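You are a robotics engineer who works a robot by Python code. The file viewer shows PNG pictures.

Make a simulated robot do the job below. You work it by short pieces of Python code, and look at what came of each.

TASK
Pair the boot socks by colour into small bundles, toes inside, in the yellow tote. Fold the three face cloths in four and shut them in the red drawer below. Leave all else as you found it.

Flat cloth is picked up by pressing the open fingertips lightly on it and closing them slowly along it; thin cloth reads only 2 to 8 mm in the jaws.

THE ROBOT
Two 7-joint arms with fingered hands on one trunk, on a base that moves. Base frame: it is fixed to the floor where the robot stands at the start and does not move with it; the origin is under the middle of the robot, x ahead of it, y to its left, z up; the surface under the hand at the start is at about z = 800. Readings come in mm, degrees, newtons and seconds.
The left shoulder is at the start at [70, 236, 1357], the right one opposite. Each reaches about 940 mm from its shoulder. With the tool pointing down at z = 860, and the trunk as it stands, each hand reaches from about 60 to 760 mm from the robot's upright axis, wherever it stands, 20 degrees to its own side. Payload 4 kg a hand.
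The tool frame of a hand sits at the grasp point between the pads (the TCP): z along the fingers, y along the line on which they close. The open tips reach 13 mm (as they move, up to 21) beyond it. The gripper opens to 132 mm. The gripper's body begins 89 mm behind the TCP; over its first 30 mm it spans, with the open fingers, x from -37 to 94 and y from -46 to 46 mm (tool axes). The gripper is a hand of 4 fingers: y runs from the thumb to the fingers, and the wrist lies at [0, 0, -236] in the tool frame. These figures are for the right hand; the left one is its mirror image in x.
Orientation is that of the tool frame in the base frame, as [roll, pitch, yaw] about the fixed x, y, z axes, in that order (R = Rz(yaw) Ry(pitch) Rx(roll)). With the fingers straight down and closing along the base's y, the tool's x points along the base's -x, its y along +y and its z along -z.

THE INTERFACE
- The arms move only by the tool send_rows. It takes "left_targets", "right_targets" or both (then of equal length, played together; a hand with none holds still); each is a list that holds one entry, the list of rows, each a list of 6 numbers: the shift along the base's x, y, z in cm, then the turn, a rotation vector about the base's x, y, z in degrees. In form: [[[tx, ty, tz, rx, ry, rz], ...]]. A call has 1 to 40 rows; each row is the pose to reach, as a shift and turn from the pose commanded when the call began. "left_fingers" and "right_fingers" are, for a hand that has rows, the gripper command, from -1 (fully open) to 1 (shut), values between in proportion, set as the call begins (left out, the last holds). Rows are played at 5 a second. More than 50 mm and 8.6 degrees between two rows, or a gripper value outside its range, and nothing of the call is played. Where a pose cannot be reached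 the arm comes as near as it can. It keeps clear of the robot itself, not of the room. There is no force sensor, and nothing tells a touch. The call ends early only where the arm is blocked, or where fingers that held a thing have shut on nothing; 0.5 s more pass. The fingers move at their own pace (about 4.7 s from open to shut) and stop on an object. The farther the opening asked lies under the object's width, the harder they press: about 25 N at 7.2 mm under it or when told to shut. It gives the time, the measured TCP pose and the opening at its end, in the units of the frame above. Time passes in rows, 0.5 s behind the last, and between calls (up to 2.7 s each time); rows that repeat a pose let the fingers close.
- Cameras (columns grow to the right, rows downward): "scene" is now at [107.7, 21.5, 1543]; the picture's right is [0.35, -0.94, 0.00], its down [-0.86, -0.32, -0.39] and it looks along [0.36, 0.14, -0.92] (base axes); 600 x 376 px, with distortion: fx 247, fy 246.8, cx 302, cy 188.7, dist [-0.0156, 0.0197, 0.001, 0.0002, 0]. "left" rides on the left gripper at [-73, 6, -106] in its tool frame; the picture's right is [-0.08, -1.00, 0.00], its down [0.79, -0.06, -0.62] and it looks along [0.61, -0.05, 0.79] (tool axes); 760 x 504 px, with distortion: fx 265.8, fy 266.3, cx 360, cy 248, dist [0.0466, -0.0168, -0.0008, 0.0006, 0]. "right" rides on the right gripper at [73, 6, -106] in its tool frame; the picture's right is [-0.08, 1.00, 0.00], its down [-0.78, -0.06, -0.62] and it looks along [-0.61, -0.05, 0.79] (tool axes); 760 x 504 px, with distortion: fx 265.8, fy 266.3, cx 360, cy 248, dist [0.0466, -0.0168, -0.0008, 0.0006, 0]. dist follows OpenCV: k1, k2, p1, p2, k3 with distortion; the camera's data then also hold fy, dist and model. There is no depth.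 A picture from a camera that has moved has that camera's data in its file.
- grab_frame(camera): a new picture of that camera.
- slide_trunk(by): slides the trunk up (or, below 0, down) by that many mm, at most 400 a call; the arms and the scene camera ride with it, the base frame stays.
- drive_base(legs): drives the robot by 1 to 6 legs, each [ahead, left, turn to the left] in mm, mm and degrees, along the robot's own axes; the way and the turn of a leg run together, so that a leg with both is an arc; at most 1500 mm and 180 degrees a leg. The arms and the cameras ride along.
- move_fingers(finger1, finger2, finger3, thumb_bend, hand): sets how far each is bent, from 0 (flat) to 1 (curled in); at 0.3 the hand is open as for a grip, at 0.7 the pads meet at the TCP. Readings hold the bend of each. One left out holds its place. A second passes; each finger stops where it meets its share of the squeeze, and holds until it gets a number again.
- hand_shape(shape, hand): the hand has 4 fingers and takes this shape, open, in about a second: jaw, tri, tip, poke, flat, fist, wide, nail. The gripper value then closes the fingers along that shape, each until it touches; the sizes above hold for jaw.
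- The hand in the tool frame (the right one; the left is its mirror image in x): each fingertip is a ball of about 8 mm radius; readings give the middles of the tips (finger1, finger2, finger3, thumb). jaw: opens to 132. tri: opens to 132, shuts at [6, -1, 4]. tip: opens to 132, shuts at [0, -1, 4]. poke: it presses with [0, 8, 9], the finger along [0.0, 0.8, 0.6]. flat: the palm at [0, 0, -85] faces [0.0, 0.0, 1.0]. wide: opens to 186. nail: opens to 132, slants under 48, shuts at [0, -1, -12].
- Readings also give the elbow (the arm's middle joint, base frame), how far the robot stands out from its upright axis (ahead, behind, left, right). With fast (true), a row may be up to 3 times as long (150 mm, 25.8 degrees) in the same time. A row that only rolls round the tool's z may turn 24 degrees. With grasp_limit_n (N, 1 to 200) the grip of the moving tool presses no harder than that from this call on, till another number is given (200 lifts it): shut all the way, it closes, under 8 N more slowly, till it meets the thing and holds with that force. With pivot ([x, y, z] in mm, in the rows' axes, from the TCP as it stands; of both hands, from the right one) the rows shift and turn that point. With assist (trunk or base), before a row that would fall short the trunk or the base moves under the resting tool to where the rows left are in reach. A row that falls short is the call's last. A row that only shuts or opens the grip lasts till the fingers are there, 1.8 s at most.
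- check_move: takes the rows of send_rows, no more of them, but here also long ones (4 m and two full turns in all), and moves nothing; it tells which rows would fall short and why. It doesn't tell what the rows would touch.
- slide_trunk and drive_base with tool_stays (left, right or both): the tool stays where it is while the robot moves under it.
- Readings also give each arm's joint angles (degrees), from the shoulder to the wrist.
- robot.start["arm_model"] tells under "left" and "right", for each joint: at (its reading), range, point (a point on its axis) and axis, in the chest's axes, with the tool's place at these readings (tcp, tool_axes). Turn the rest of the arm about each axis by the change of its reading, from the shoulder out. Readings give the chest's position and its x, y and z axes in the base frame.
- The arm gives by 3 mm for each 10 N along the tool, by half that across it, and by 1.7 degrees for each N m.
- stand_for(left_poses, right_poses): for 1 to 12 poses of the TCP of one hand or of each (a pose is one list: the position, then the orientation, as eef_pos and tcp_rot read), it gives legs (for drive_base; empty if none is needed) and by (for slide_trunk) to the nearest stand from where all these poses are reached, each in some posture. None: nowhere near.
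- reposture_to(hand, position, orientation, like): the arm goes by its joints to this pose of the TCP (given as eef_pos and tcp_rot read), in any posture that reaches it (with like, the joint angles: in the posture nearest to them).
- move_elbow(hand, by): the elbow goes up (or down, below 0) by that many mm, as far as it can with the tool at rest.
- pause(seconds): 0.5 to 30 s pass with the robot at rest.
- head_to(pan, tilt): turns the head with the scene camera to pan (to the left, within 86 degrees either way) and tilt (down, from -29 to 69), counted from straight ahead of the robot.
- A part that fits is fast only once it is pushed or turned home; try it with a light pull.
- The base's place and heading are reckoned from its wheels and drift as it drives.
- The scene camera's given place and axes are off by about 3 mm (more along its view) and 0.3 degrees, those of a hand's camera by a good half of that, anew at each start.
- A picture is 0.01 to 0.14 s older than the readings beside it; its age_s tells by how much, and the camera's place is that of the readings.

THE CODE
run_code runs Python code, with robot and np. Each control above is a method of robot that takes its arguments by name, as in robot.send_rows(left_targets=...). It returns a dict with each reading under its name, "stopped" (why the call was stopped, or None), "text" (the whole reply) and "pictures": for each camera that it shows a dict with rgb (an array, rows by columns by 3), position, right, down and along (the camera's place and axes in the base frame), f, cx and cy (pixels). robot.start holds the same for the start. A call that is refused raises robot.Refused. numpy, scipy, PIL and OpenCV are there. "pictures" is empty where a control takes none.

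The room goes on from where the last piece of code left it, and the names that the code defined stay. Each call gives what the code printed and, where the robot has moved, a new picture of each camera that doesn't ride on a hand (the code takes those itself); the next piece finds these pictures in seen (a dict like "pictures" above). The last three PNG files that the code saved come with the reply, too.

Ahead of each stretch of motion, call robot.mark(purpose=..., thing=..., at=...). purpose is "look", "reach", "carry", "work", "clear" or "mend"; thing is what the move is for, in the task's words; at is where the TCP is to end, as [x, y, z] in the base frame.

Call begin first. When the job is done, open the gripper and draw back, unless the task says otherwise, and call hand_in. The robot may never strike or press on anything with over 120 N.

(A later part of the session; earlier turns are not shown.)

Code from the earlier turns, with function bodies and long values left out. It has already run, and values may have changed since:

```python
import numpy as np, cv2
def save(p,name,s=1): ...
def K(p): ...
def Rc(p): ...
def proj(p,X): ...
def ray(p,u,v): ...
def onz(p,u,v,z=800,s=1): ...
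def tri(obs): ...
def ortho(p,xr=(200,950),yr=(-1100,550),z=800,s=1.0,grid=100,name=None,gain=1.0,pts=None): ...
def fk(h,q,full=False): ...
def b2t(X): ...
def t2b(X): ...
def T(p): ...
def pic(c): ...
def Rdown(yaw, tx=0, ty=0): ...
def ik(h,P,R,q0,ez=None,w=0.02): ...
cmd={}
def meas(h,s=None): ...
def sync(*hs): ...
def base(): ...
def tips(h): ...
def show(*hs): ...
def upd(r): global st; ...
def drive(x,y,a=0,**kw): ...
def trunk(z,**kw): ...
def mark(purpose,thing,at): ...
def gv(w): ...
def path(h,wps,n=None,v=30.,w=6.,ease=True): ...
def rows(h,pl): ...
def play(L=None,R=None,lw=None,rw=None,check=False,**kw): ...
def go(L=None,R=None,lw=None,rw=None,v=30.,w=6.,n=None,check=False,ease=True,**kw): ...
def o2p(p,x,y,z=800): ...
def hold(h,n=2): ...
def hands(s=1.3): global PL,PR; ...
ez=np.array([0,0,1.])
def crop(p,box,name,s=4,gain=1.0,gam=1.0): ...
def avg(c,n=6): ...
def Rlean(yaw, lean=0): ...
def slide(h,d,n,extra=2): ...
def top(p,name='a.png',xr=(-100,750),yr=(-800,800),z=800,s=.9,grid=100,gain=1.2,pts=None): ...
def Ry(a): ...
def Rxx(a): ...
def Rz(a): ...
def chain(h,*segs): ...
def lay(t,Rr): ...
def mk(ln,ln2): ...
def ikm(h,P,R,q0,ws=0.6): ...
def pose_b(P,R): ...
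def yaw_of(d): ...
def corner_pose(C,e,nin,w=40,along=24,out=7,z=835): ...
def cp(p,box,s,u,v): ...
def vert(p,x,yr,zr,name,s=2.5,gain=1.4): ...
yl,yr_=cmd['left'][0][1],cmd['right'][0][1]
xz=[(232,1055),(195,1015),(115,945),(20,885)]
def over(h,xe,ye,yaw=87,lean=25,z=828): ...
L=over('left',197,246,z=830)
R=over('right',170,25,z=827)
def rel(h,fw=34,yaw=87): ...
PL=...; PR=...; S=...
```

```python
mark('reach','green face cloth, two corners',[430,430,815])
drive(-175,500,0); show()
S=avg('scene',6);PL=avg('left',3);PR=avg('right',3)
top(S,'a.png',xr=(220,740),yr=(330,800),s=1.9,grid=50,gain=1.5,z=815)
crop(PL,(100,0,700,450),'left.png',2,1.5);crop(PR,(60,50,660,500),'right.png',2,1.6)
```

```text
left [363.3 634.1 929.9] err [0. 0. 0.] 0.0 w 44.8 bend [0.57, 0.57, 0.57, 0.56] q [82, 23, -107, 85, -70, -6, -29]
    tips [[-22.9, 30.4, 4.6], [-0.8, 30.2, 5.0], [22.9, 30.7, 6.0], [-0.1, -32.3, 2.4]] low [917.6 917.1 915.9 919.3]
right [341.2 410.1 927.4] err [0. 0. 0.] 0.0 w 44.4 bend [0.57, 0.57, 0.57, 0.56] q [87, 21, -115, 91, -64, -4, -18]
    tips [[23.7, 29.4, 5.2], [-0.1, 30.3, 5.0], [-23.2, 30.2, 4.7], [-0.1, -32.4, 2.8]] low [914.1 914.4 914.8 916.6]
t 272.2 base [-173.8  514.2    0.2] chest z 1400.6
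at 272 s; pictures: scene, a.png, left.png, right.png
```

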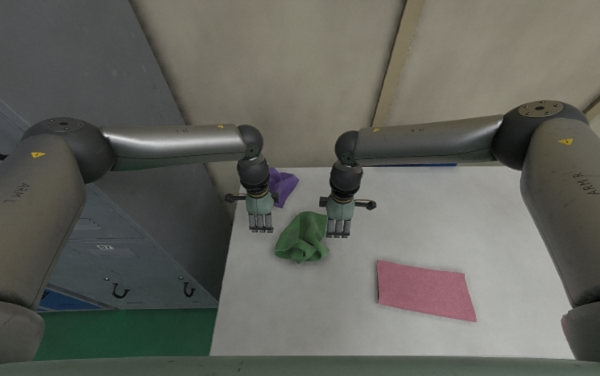

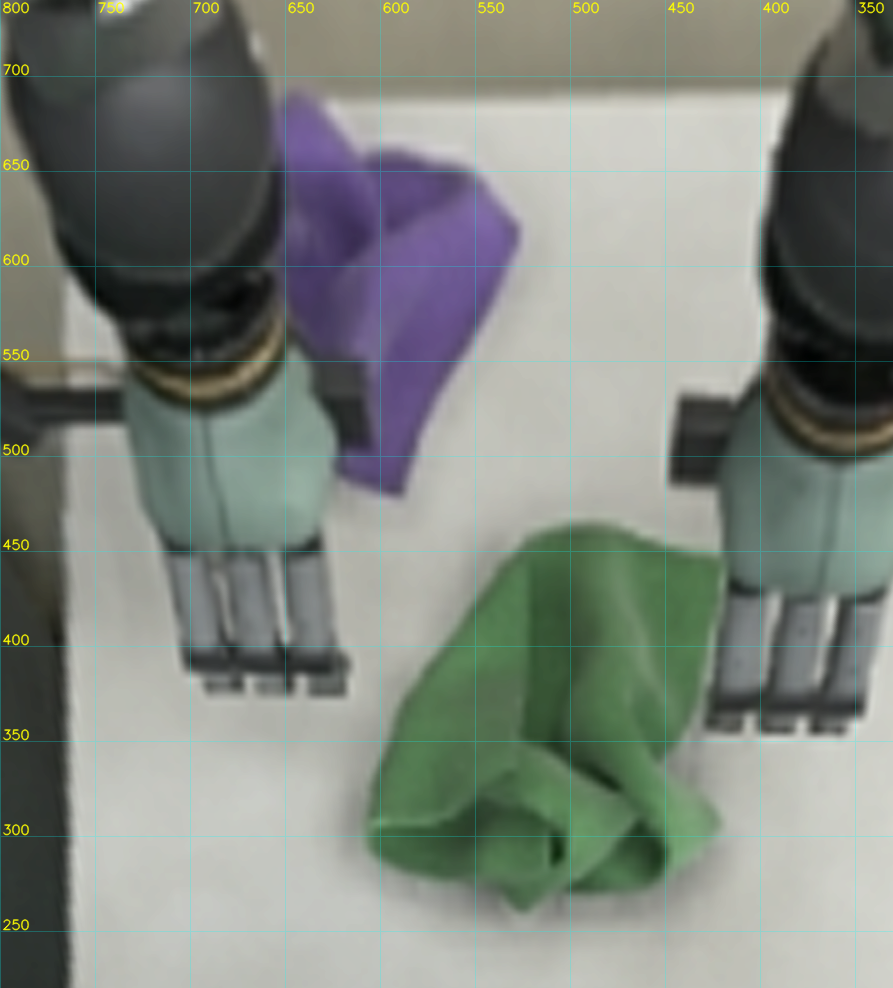

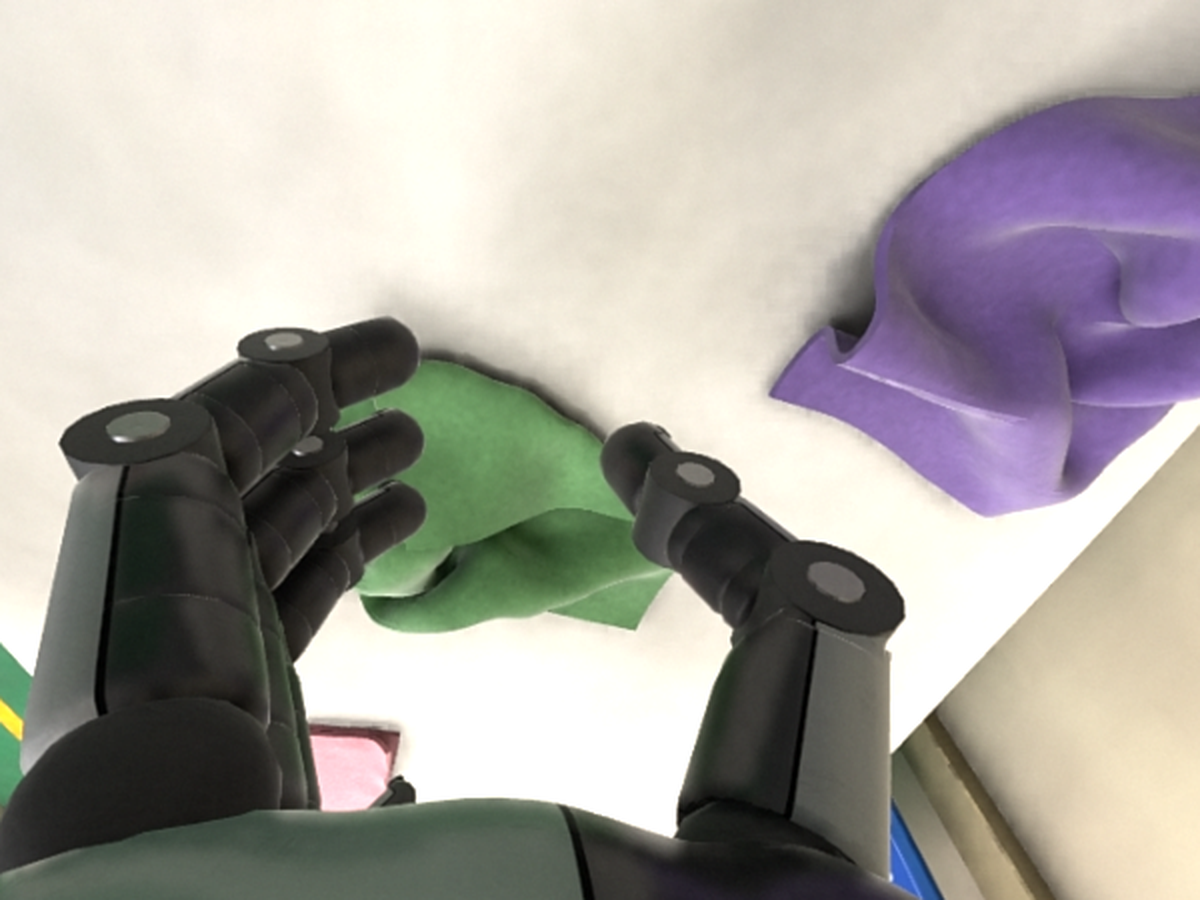

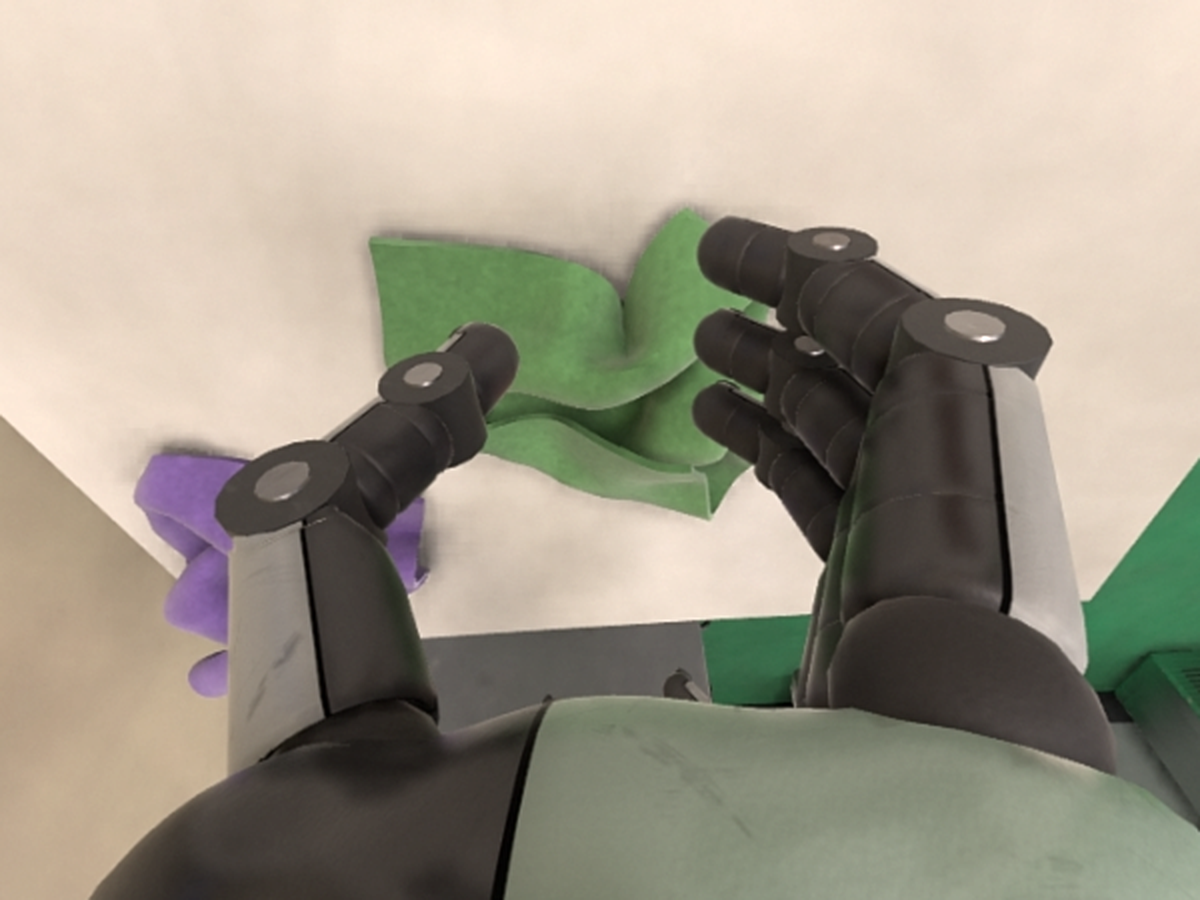

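```python
crop(PL,(240,150,460,330),'a.png',5.5,1.7);crop(PR,(230,140,470,320),'b.png',5.5,1.8);crop(S,(265,200,340,275),'c.png',13,1.9)
print(tri([cp(PL,(100,0),2,405,548),cp(PR,(60,50),2,705,474)]))
print(tri([cp(PL,(100,0),2,636,629),cp(PR,(60,50),2,370,239)]))
print(PL['position'],PR['position'])
```

```text
(array([309.1, 530.2, 853.3]), [5.6, 5.6])
(array([450.1, 418. , 802.1]), [4.1, 4.1])
[ 360.6  705.9 1036.9] [ 332.6  335.6 1033.9]
at 272 s; pictures: a.png, b.png, c.png
```

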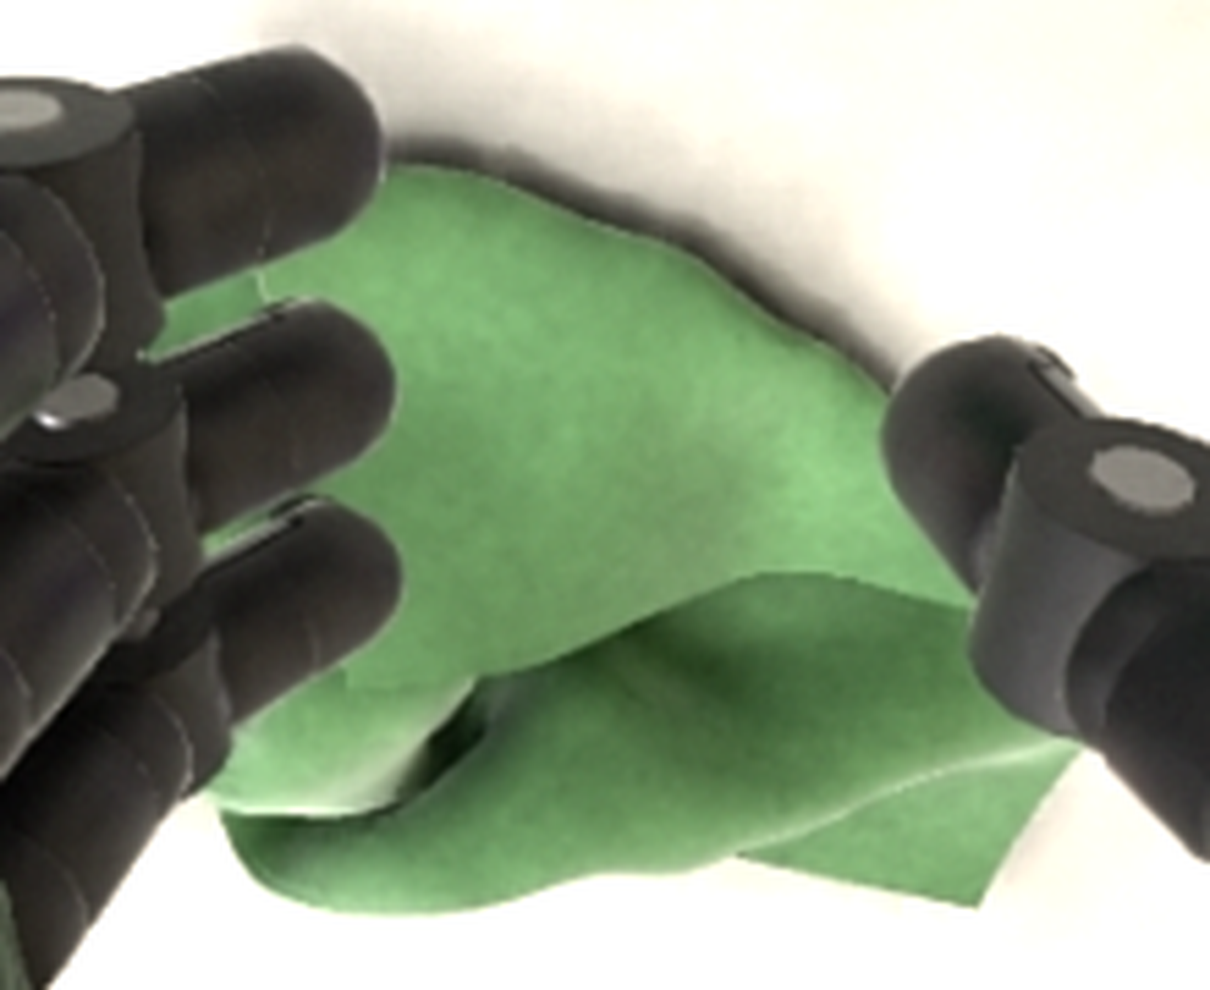

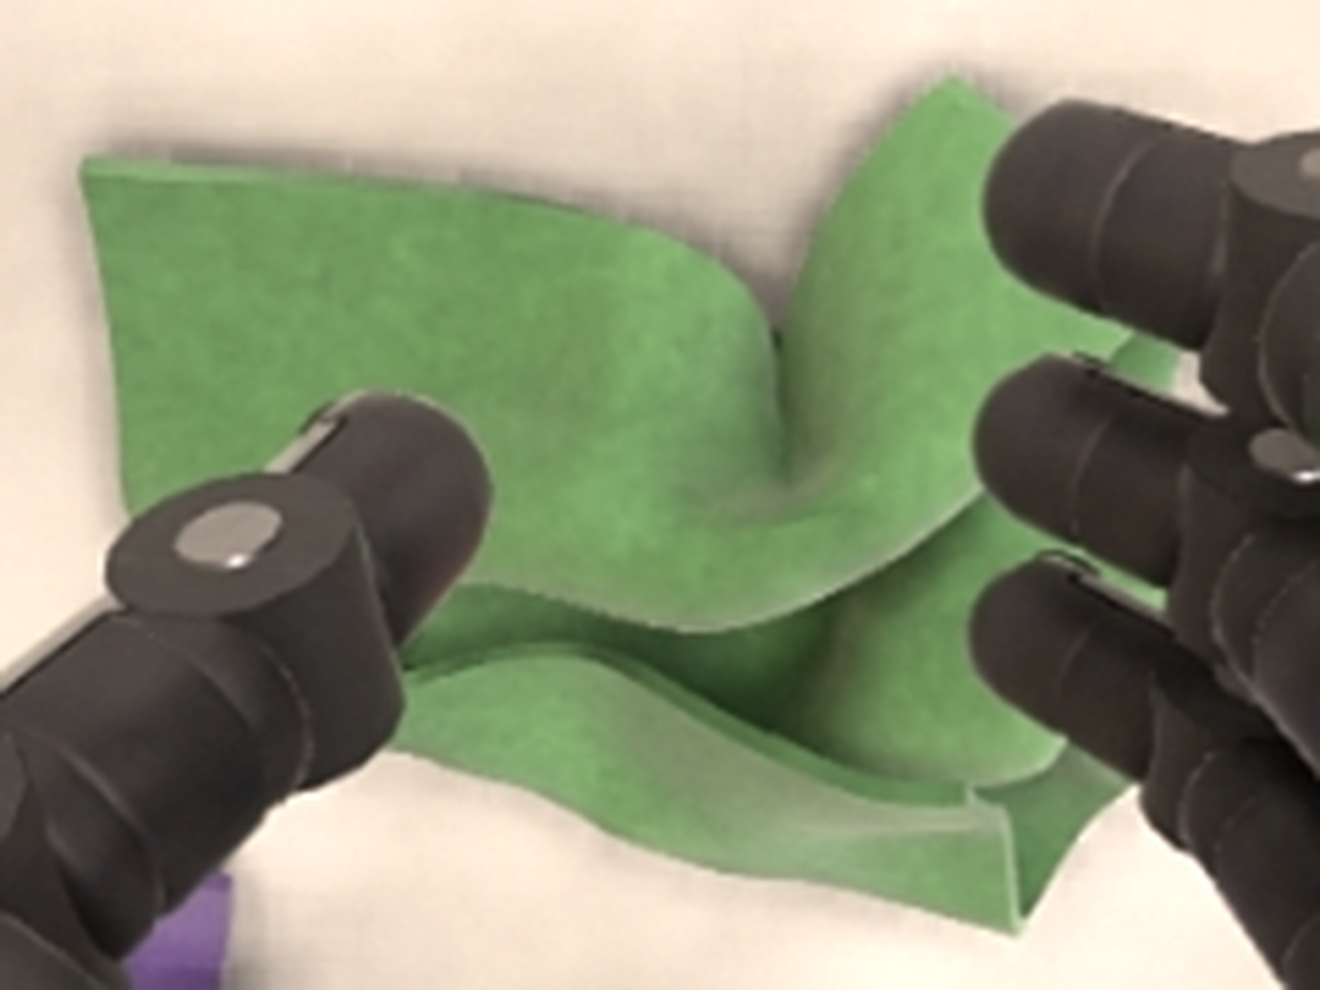

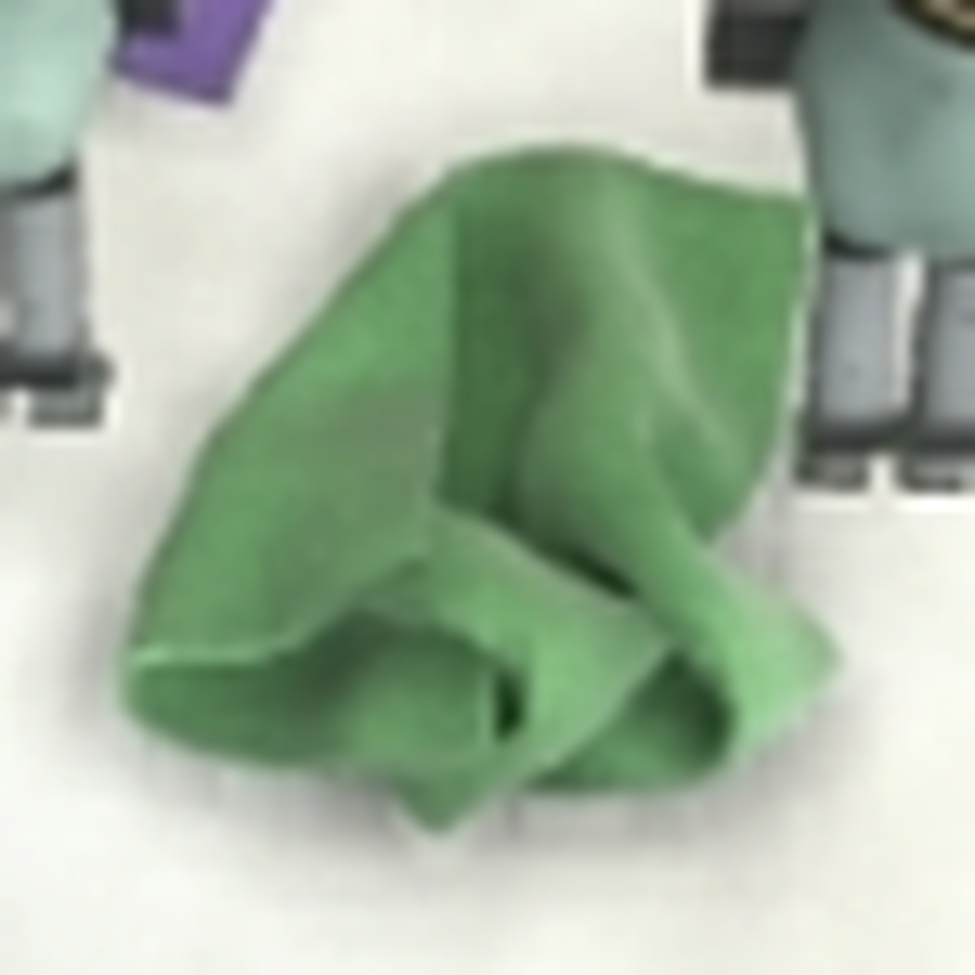

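```python
def shifted(p,d): q=dict(p); q['position']=p['position']+np.array(d,float); return q
def curve3d(pa,A,pb,B,n=200):
    A=np.array(A,float);B=np.array(B,float)
    t=np.linspace(0,len(B)-1,n); Bd=np.stack([np.interp(t,np.arange(len(B)),B[:,k]) for k in (0,1)],1)
    for a in A:
        best=min((tri([(pa,a[0],a[1]),(pb,b[0],b[1])]) for b in Bd),key=lambda r:r[1][0])
        print(best)
Lc=[cp(PL,(240,150),5.5,*uv)[1:] for uv in [(345,688),(420,686),(520,668),(620,630),(700,595),(780,573),(860,585),(965,608)]]
Rc_=[cp(PR,(230,140),5.5,*uv)[1:] for uv in [(410,680),(480,662),(550,655),(620,675),(700,730),(790,780),(880,803),(965,806),(1000,806)]]
curve3d(PL,Lc,shifted(PR,[8,0,0]),Rc_)
print('scene+L',tri([cp(S,(265,200),13,428,558),cp(PL,(240,150),5.5,345,688)]),'scene+R',tri([cp(S,(265,200),13,428,558),cp(PR,(230,140),5.5,968,800)]))
```

```text
(array([314.9, 530.1, 853.6]), [0.0, 0.0])
(array([327.5, 529.8, 852.1]), [0.0, 0.0])
(array([344.2, 529.6, 846.2]), [0.0, 0.0])
(array([361.5, 528.7, 833.8]), [0.1, 0.1])
(array([376.8, 526.3, 819.9]), [0.1, 0.1])
(array([393. , 524.7, 810. ]), [0.1, 0.1])
(array([409. , 523. , 810.5]), [0.1, 0.1])
(array([426.6, 523. , 815.1]), [2.8, 2.8])
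scene+L (array([315.5, 527.9, 852.6]), [1.3, 1.3]) scene+R (array([312.2, 526. , 857.5]), [2.3, 2.3])
at 272 s; pictures: none, as the robot has not moved
```

```python
def at_tip(Pt,R,tip): return np.asarray(Pt,float)-R@np.asarray(tip,float)
fm=[0,30.3,5]
for ln,tl in [(-25,20),(-25,10),(-20,10),(-15,10),(-15,0)]:
    Rg=Ry(tl)@Rlean(178,ln)
    W=[(at_tip([356,514,880],Rg,fm),Rg),(at_tip([356,514,829],Rg,fm),Rg),(at_tip([356,542,829],Rg,fm),Rg)]
    print(ln,tl,W[1][0]); go(W,[([330,250,935],Rdown(90))],check=True)
```

```text
-25 20 [362.8 539.3 845. ]
left hand would fall short: row 14, 15, 16, 17, 18, 19, 20, 21, 22 (row 14: joint 2, 5 at its end (1 is at the shoulder); short by 5.0 mm and 5.0 degrees; another posture of the arm reaches the last pose; with assist the robot looks for a place from which the rows are in reach)
-25 10 [359.9 539.3 845.9]
left hand would fall short: row 18, 19, 20, 21, 22, 23 (row 18: joint 2, 5 at its end (1 is at the shoulder); short by 5.0 mm and 5.0 degrees; the last pose is in reach with the trunk moved by -250.0 mm; with assist the robot looks for a place from which the rows are in reach)
-20 10 [359.5 540.7 843.7]
left hand would fall short: row 19, 20, 21, 22 (row 19: joint 2, 3 at its end (1 is at the shoulder); short by 17.0 mm and 0.0 degrees; another posture of the arm reaches the last pose; with assist the robot looks for a place from which the rows are in reach)
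-15 10 [359.2 542.  841.3]
every row is in reach
-15 0 [357.  542.  841.7]
every row is in reach
at 272 s; pictures: scene
```

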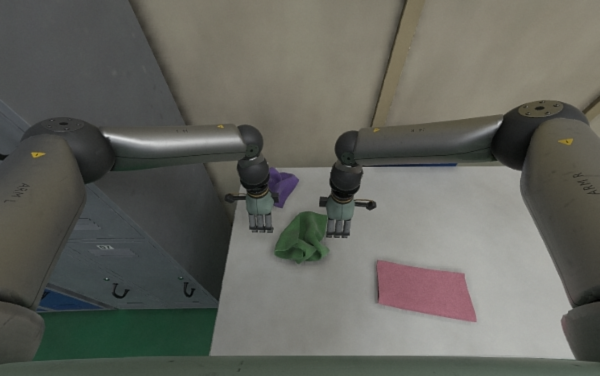

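```python
Rg=Ry(8)@Rlean(178,-14); fm=[0,38,5]
W=[(at_tip([356,513,905],Rg,fm),Rg),(at_tip([356,513,868],Rg,fm),Rg)]
Rw=[([400,300,915],Rdown(90))]
W2=[(at_tip([356,513,829],Rg,fm),Rg),(at_tip([356,542,829],Rg,fm),Rg)]
mark('reach','green face cloth, corner on the flap',W2[0][0])
if go(W+W2,Rw,check=True):
    go(W,Rw,lw=60,v=22,w=7); show()
    PL=avg('left',3);PR=avg('right',3)
    crop(PL,(130,30,630,400),'left.png',2.4,1.5);crop(PR,(200,200,560,450),'right.png',3.2,1.6)
    print(tips('left'))
```

```text
every row is in reach
NOTE ["left joints allow a turn about the tool's z of: [240.0, -120.0]", "right joints allow a turn about the tool's z of: [220.0, -150.0]"]
left [359.7 548.1 881.7] err [ 0.5 -0.5 -0. ] 0.2 w 59.1 bend [0.52, 0.52, 0.52, 0.52] q [80, -11, -124, 48, -74, 13, 59]
    tips [[-22.5, 38.4, 5.1], [-0.8, 37.8, 5.4], [23.3, 38.2, 4.9], [0.3, -39.4, 2.6]] low [863.  859.8 856.8 880.3]
right [400.3 299.7 915.1] err [ 0.3 -0.3  0.1] 0.2 w 44.4 bend [0.57, 0.57, 0.57, 0.56] q [88, 28, -119, 80, -60, 3, -38]
    tips [[23.7, 29.4, 5.2], [-0.1, 30.3, 5.0], [-23.2, 30.2, 4.7], [-0.1, -32.4, 2.8]] low [902.  902.2 902.5 904.2]
t 277.2 base [-173.9  514.2    0.2] chest z 1400.5
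[[334.2 512.9 871. ]
 [355.6 512.8 867.8]
 [379.5 511.5 864.8]
 [362.3 587.  888.3]]
at 277 s; pictures: scene, left.png, right.png
```

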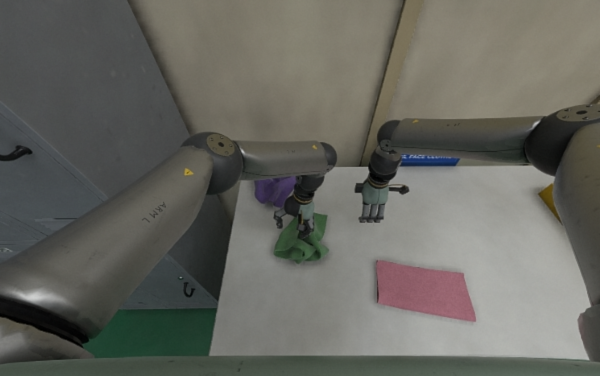

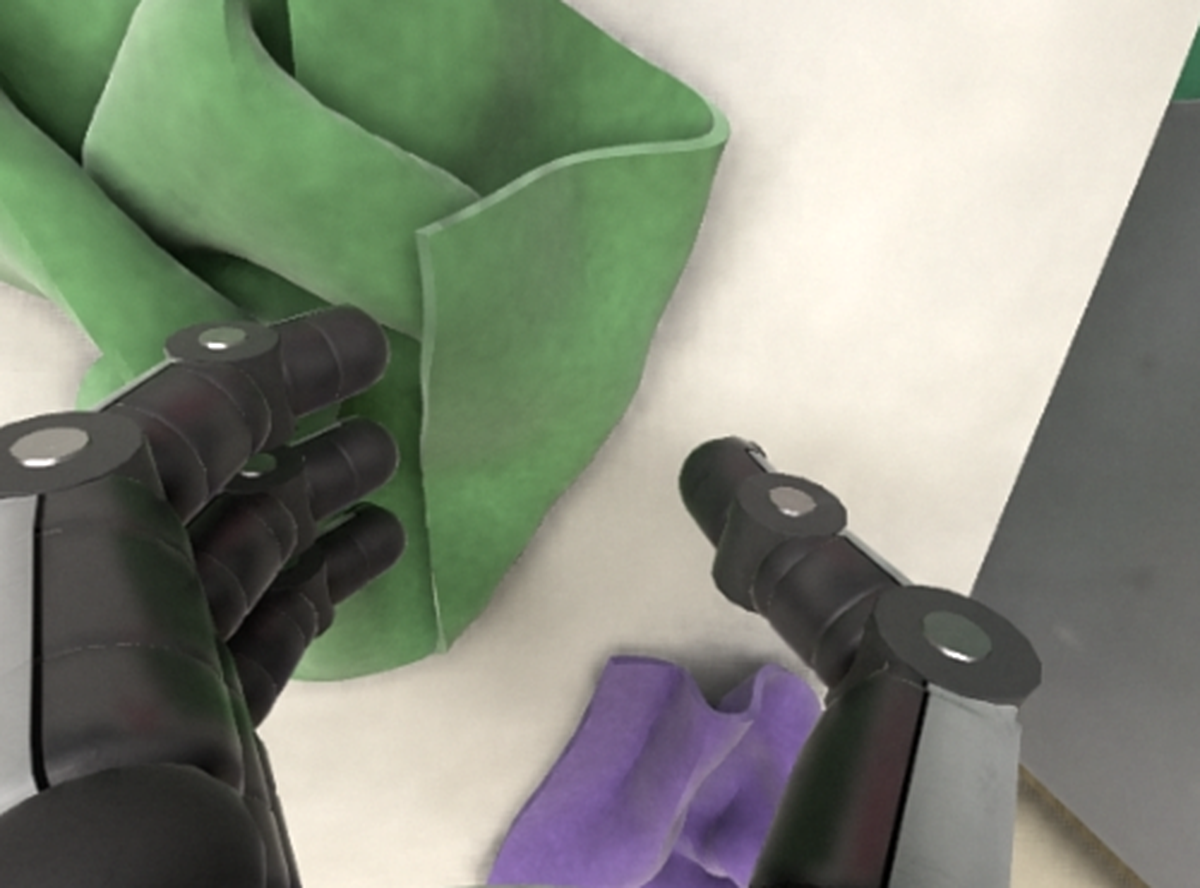

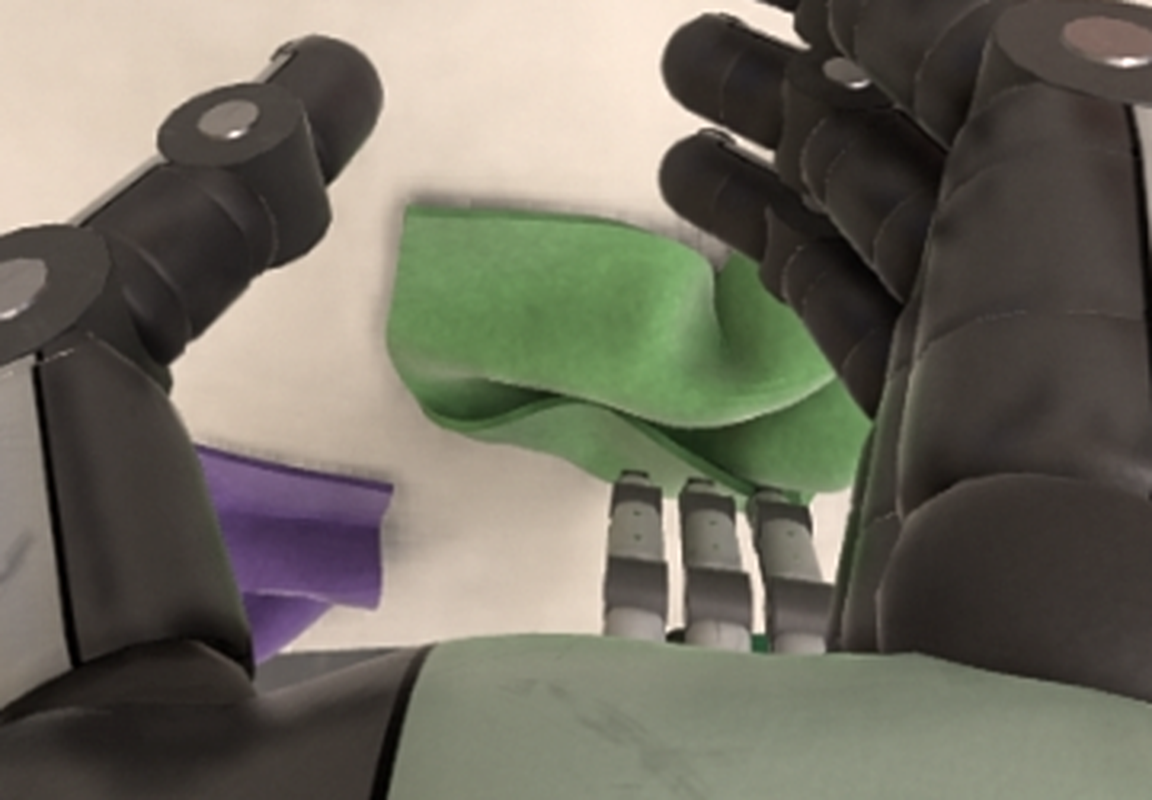

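```python
W2=[(at_tip([357,512,835],Rg,fm),Rg),(at_tip([357,514,821],Rg,fm),Rg)]
go(W2,v=10); show('left')
PL=avg('left',2); crop(PL,(130,30,630,400),'a.png',2.4,1.5)
go([(at_tip([356,528,821],Rg,fm),Rg),(at_tip([354,542,827],Rg,fm),Rg)],v=7); show('left')
PL=avg('left',2);PR=avg('right',2)
crop(PL,(130,30,630,400),'left.png',2.4,1.5);crop(PR,(200,200,560,450),'right.png',3.2,1.6)
```

```text
NOTE ["left joints allow a turn about the tool's z of: [240.0, -140.0]"]
left [360.4 548.2 834.4] err [ 0.2 -1.4 -0.3] 0.3 w 59.1 bend [0.52, 0.52, 0.52, 0.52] q [72, -16, -130, 35, -71, 16, 54]
    tips [[-22.5, 38.4, 5.1], [-0.8, 37.8, 5.4], [23.3, 38.2, 4.9], [0.3, -39.4, 2.6]] low [815.8 812.5 809.5 833. ]
t 279.2 base [-173.9  514.2    0.2] chest z 1400.5
NOTE ["left joints allow a turn about the tool's z of: [240.0, -130.0]"]
left [357.9 577.3 841.2] err [ 0.7 -0.4  0.5] 0.2 w 59.1 bend [0.52, 0.52, 0.52, 0.52] q [75, -8, -126, 46, -71, 11, 57]
    tips [[-22.5, 38.4, 5.1], [-0.8, 37.8, 5.4], [23.3, 38.2, 4.9], [0.3, -39.4, 2.6]] low [822.5 819.3 816.3 839.8]
t 281.6 base [-173.9  514.2    0.2] chest z 1400.5
at 282 s; pictures: scene, a.png, left.png, right.png
```

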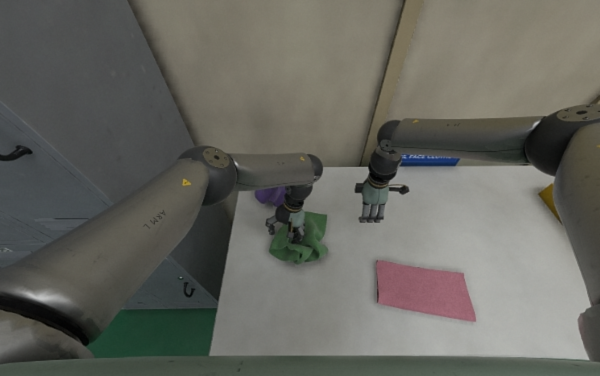

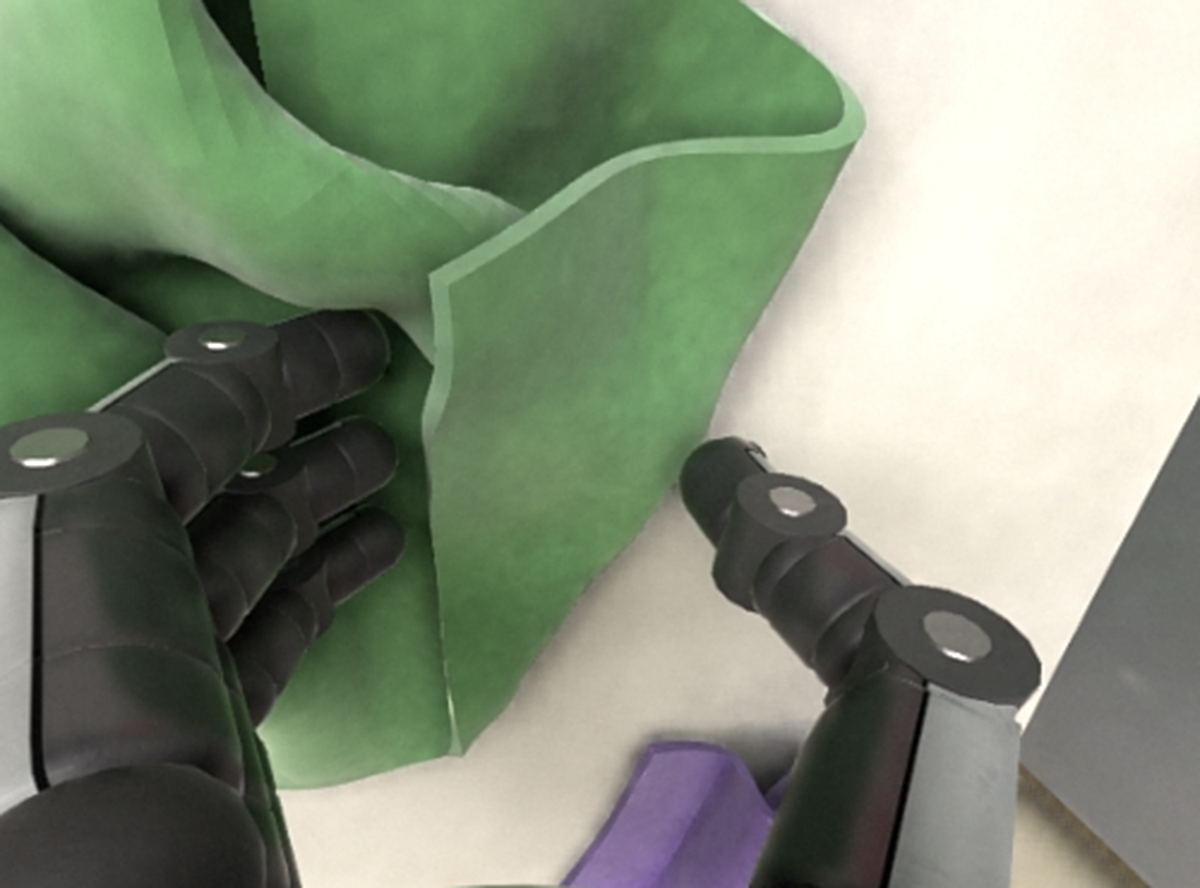

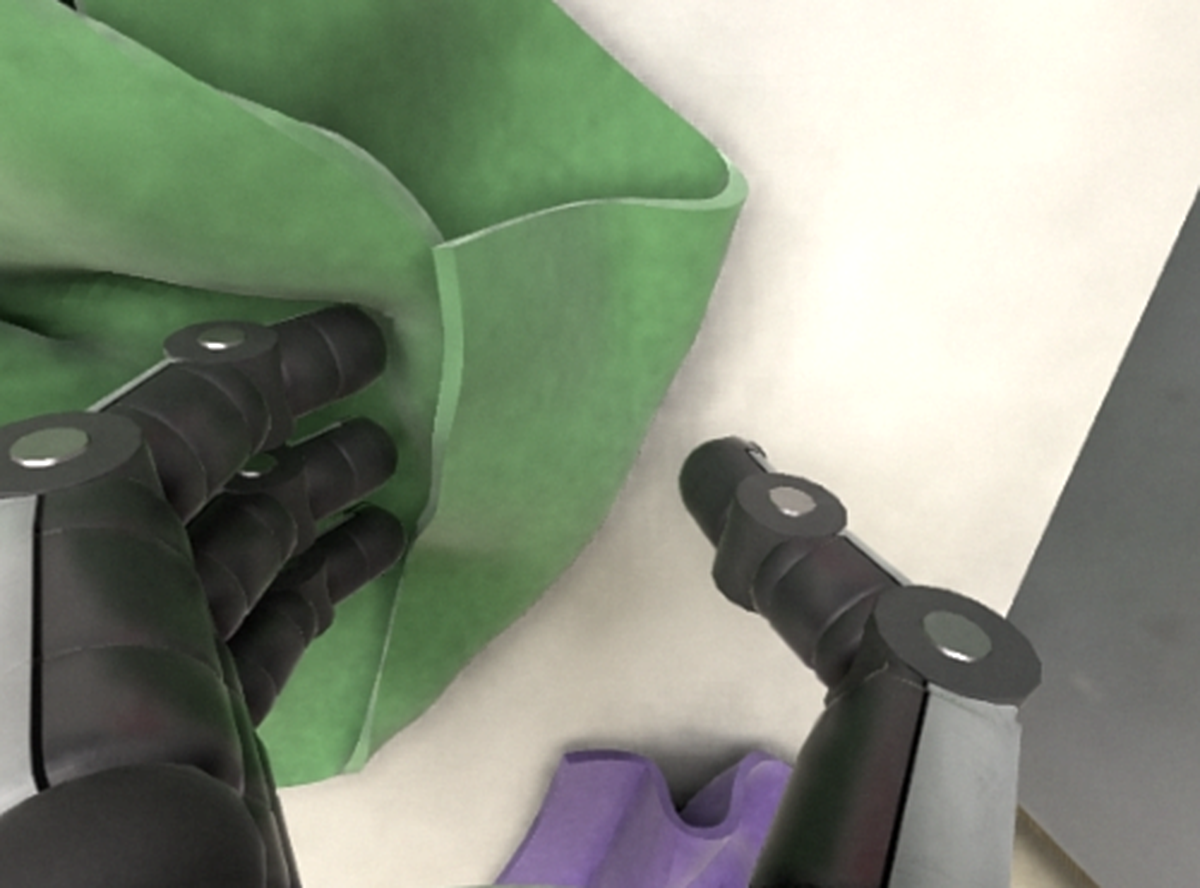

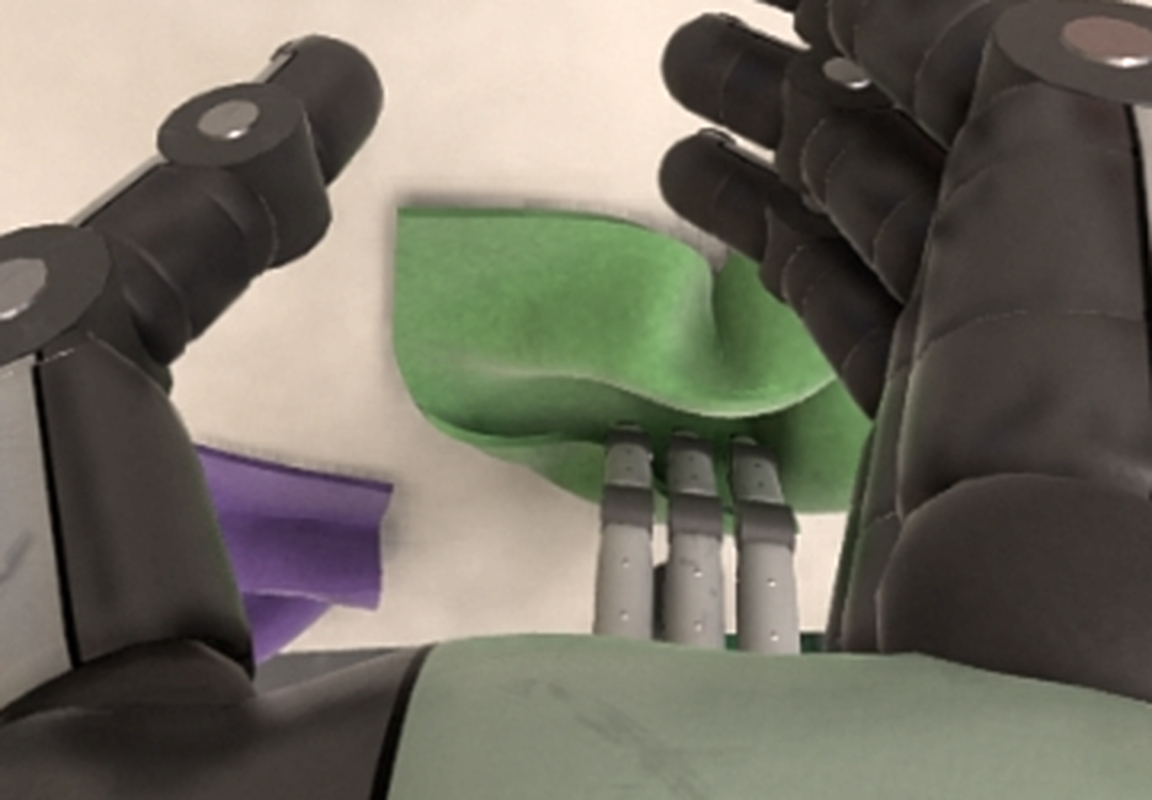

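```python
ty=Rg[:,1]
play(slide('left',ty*22+ez*3,10,2),None,lw=0,grasp_limit_n=12); show('left')
PL=avg('left',2); crop(PL,(130,30,630,400),'a.png',2.4,1.5)
P=cmd['left'][0].copy()
go([(P+np.array([0,12,25]),Ry(4)@Rlean(172,-8)),([372,612,880],Rlean(150,0))],v=14); show('left')
PL=avg('left',2);PR=avg('right',2);S=avg('scene',4)
crop(PL,(100,0,660,420),'left.png',2.1,1.5);top(S,'b.png',xr=(220,540),yr=(330,700),s=2.6,grid=50,gain=1.5,z=804)
```

```text
NOTE ["left joints allow a turn about the tool's z of: [240.0, -140.0]"]
left [356.  555.3 838.1] err [ 0.3 -1.  -0.5] 0.3 w 0.0 bend [0.71, 0.69, 0.72, 0.7] q [74, -13, -127, 40, -72, 12, 56]
    tips [[-23.1, 4.9, 6.5], [0.1, 7.2, 7.7], [22.9, 1.2, 5.8], [0.0, -12.1, 5.8]] low [826.  821.  821.  827.3]
t 284.5 base [-173.9  514.2    0.2] chest z 1400.5
NOTE ["left joints allow a turn about the tool's z of: [220.0, -150.0]"]
left [372.4 611.8 880.1] err [ 0.4 -0.2  0.1] 0.2 w 0.0 bend [0.74, 0.69, 0.75, 0.7] q [86, 14, -125, 79, -54, 2, 37]
    tips [[-22.8, -1.0, 4.4], [-0.3, 7.4, 8.5], [23.3, -5.1, 3.3], [0.9, -9.2, 4.2]] low [867.7 863.6 868.8 867.9]
t 287.6 base [-173.9  514.2    0.2] chest z 1400.9
at 288 s; pictures: scene, a.png, left.png, b.png
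```

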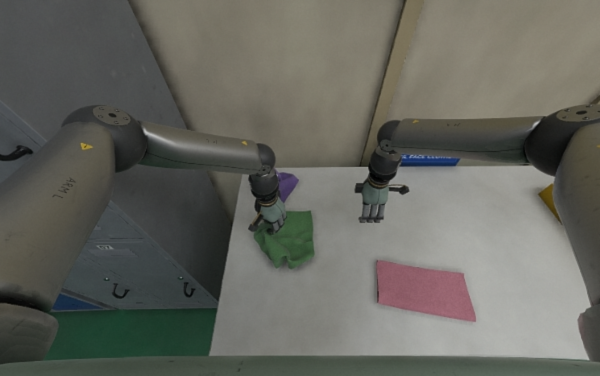

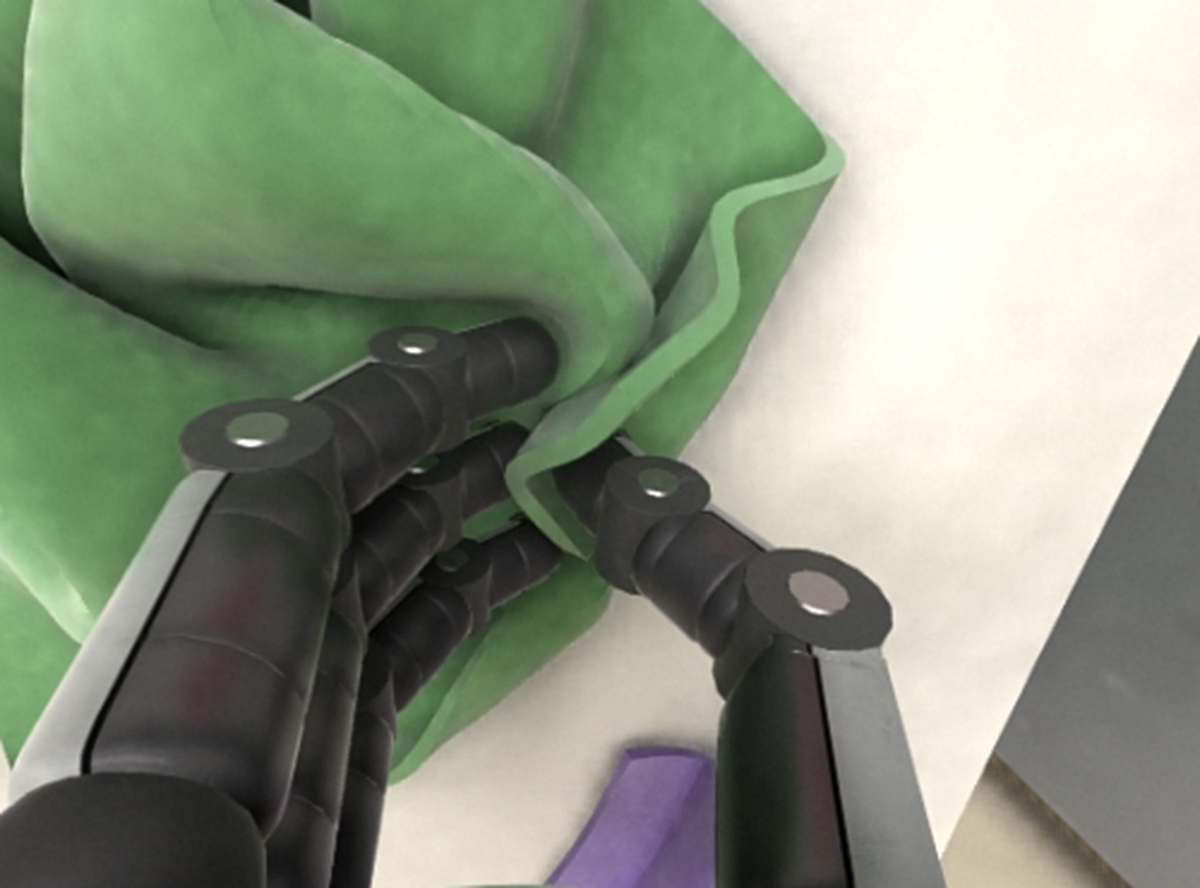

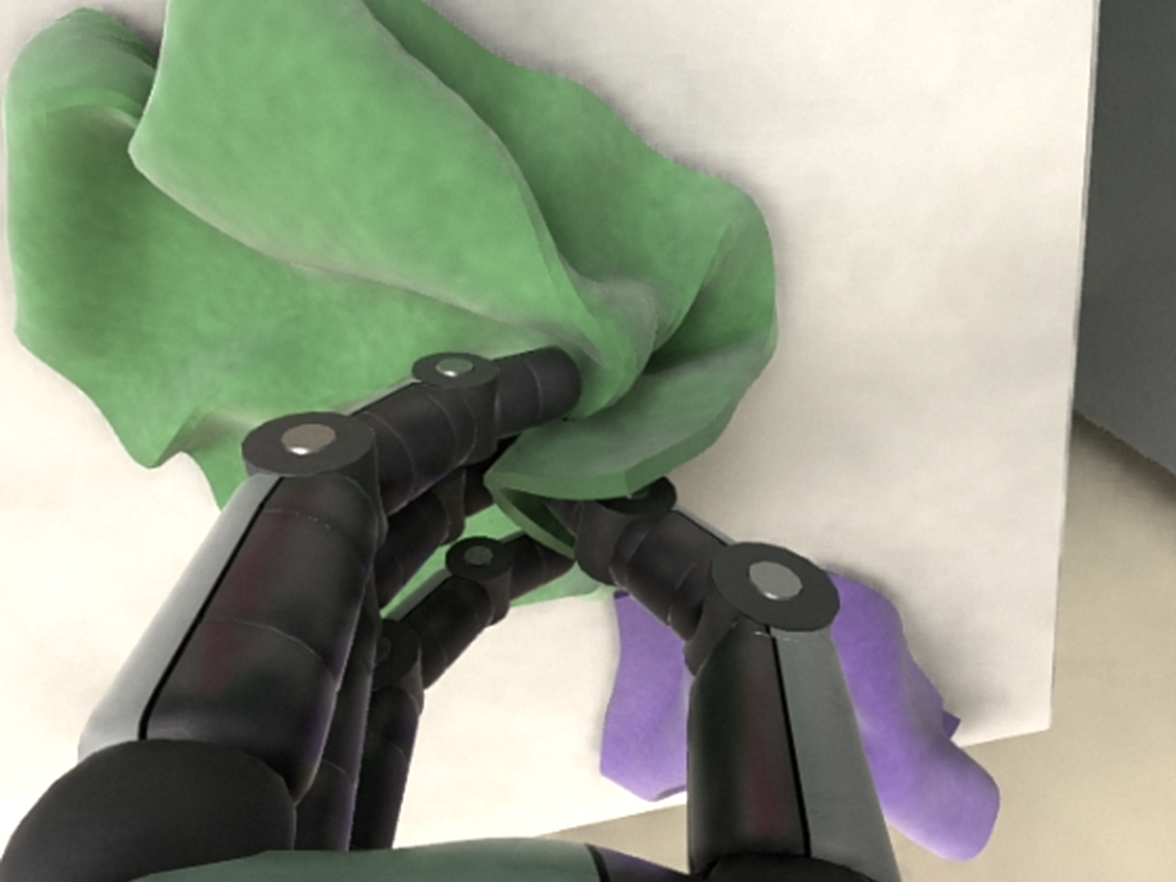

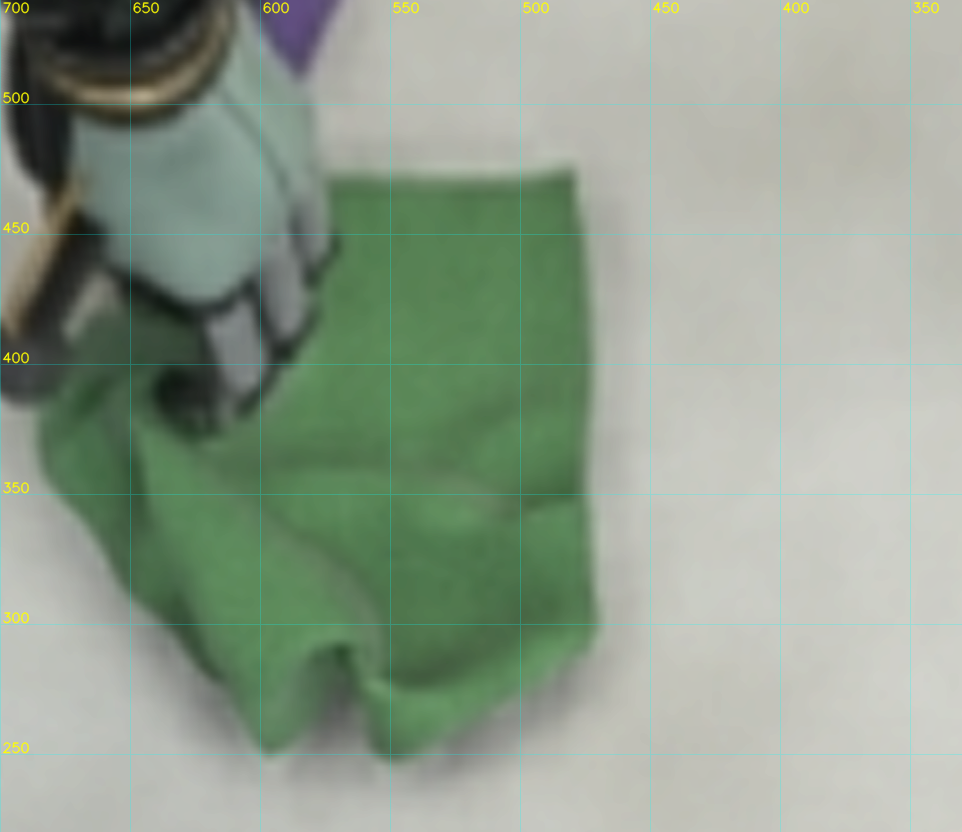

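```python
PC=np.array([450,502,835.]);RC=Rlean(90,0)
mark('reach','green face cloth, flat corner',[450,502,813])
W=[([430,440,890],RC),(PC,RC)]
if go(None,W+[(PC-ez*23,RC)],check=True):
    go(None,W,rw=40,v=22); show('right')
    PR=avg('right',2); top(PR,'b.png',xr=(350,560),yr=(420,680),s=3.6,grid=50,gain=1.6,z=803,pts=tips('right'))
```

```text
right hand would fall short: row 11 (row 11: joint 3 at its end (1 is at the shoulder); short by 16.0 mm and 0.0 degrees; another posture of the arm reaches the last pose; with assist the robot looks for a place from which the rows are in reach)
at 288 s; pictures: scene
```

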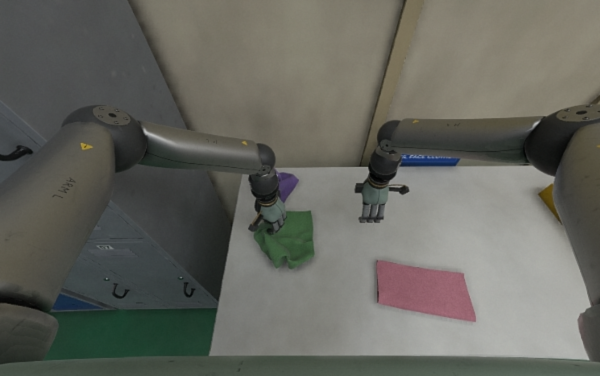

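```python
trunk(1345,tool_stays='both'); show()
if go(None,W+[(PC-ez*23,RC)],check=True):
    go(None,W,rw=40,v=22); show('right')
    PR=avg('right',2); top(PR,'b.png',xr=(350,560),yr=(420,680),s=3.6,grid=50,gain=1.6,z=803,pts=tips('right'))
```

```text
left [372.7 611.1 880.9] err [0. 0. 0.] 0.0 w 0.0 bend [0.74, 0.69, 0.75, 0.7] q [92, 16, -123, 85, -58, 4, 40]
    tips [[-22.8, -1.0, 4.4], [-0.3, 7.4, 8.5], [23.3, -5.1, 3.3], [0.9, -9.2, 4.2]] low [868.4 864.4 869.7 868.7]
right [399.9 300.2 916. ] err [0. 0. 0.] 0.0 w 44.4 bend [0.57, 0.57, 0.57, 0.56] q [94, 31, -118, 85, -64, 5, -35]
    tips [[23.7, 29.4, 5.2], [-0.1, 30.3, 5.0], [-23.2, 30.2, 4.7], [-0.1, -32.4, 2.8]] low [902.8 903.1 903.4 905.1]
t 289.2 base [-173.9  514.2    0.2] chest z 1344.8
every row is in reach
NOTE ["right joints allow a turn about the tool's z of: [340.0, -150.0]"]
right [450.8 500.9 834.6] err [ 0.8 -1.1 -0.4] 0.3 w 39.9 bend [0.58, 0.58, 0.58, 0.58] q [79, -8, -120, 39, -62, 14, -37]
    tips [[23.1, 28.2, 5.1], [-0.1, 28.2, 4.9], [-22.7, 28.1, 5.3], [0.1, -30.9, 4.1]] low [821.4 821.6 821.2 822.7]
t 293.2 base [-173.9  514.2    0.2] chest z 1344.9
at 293 s; pictures: scene, b.png
```

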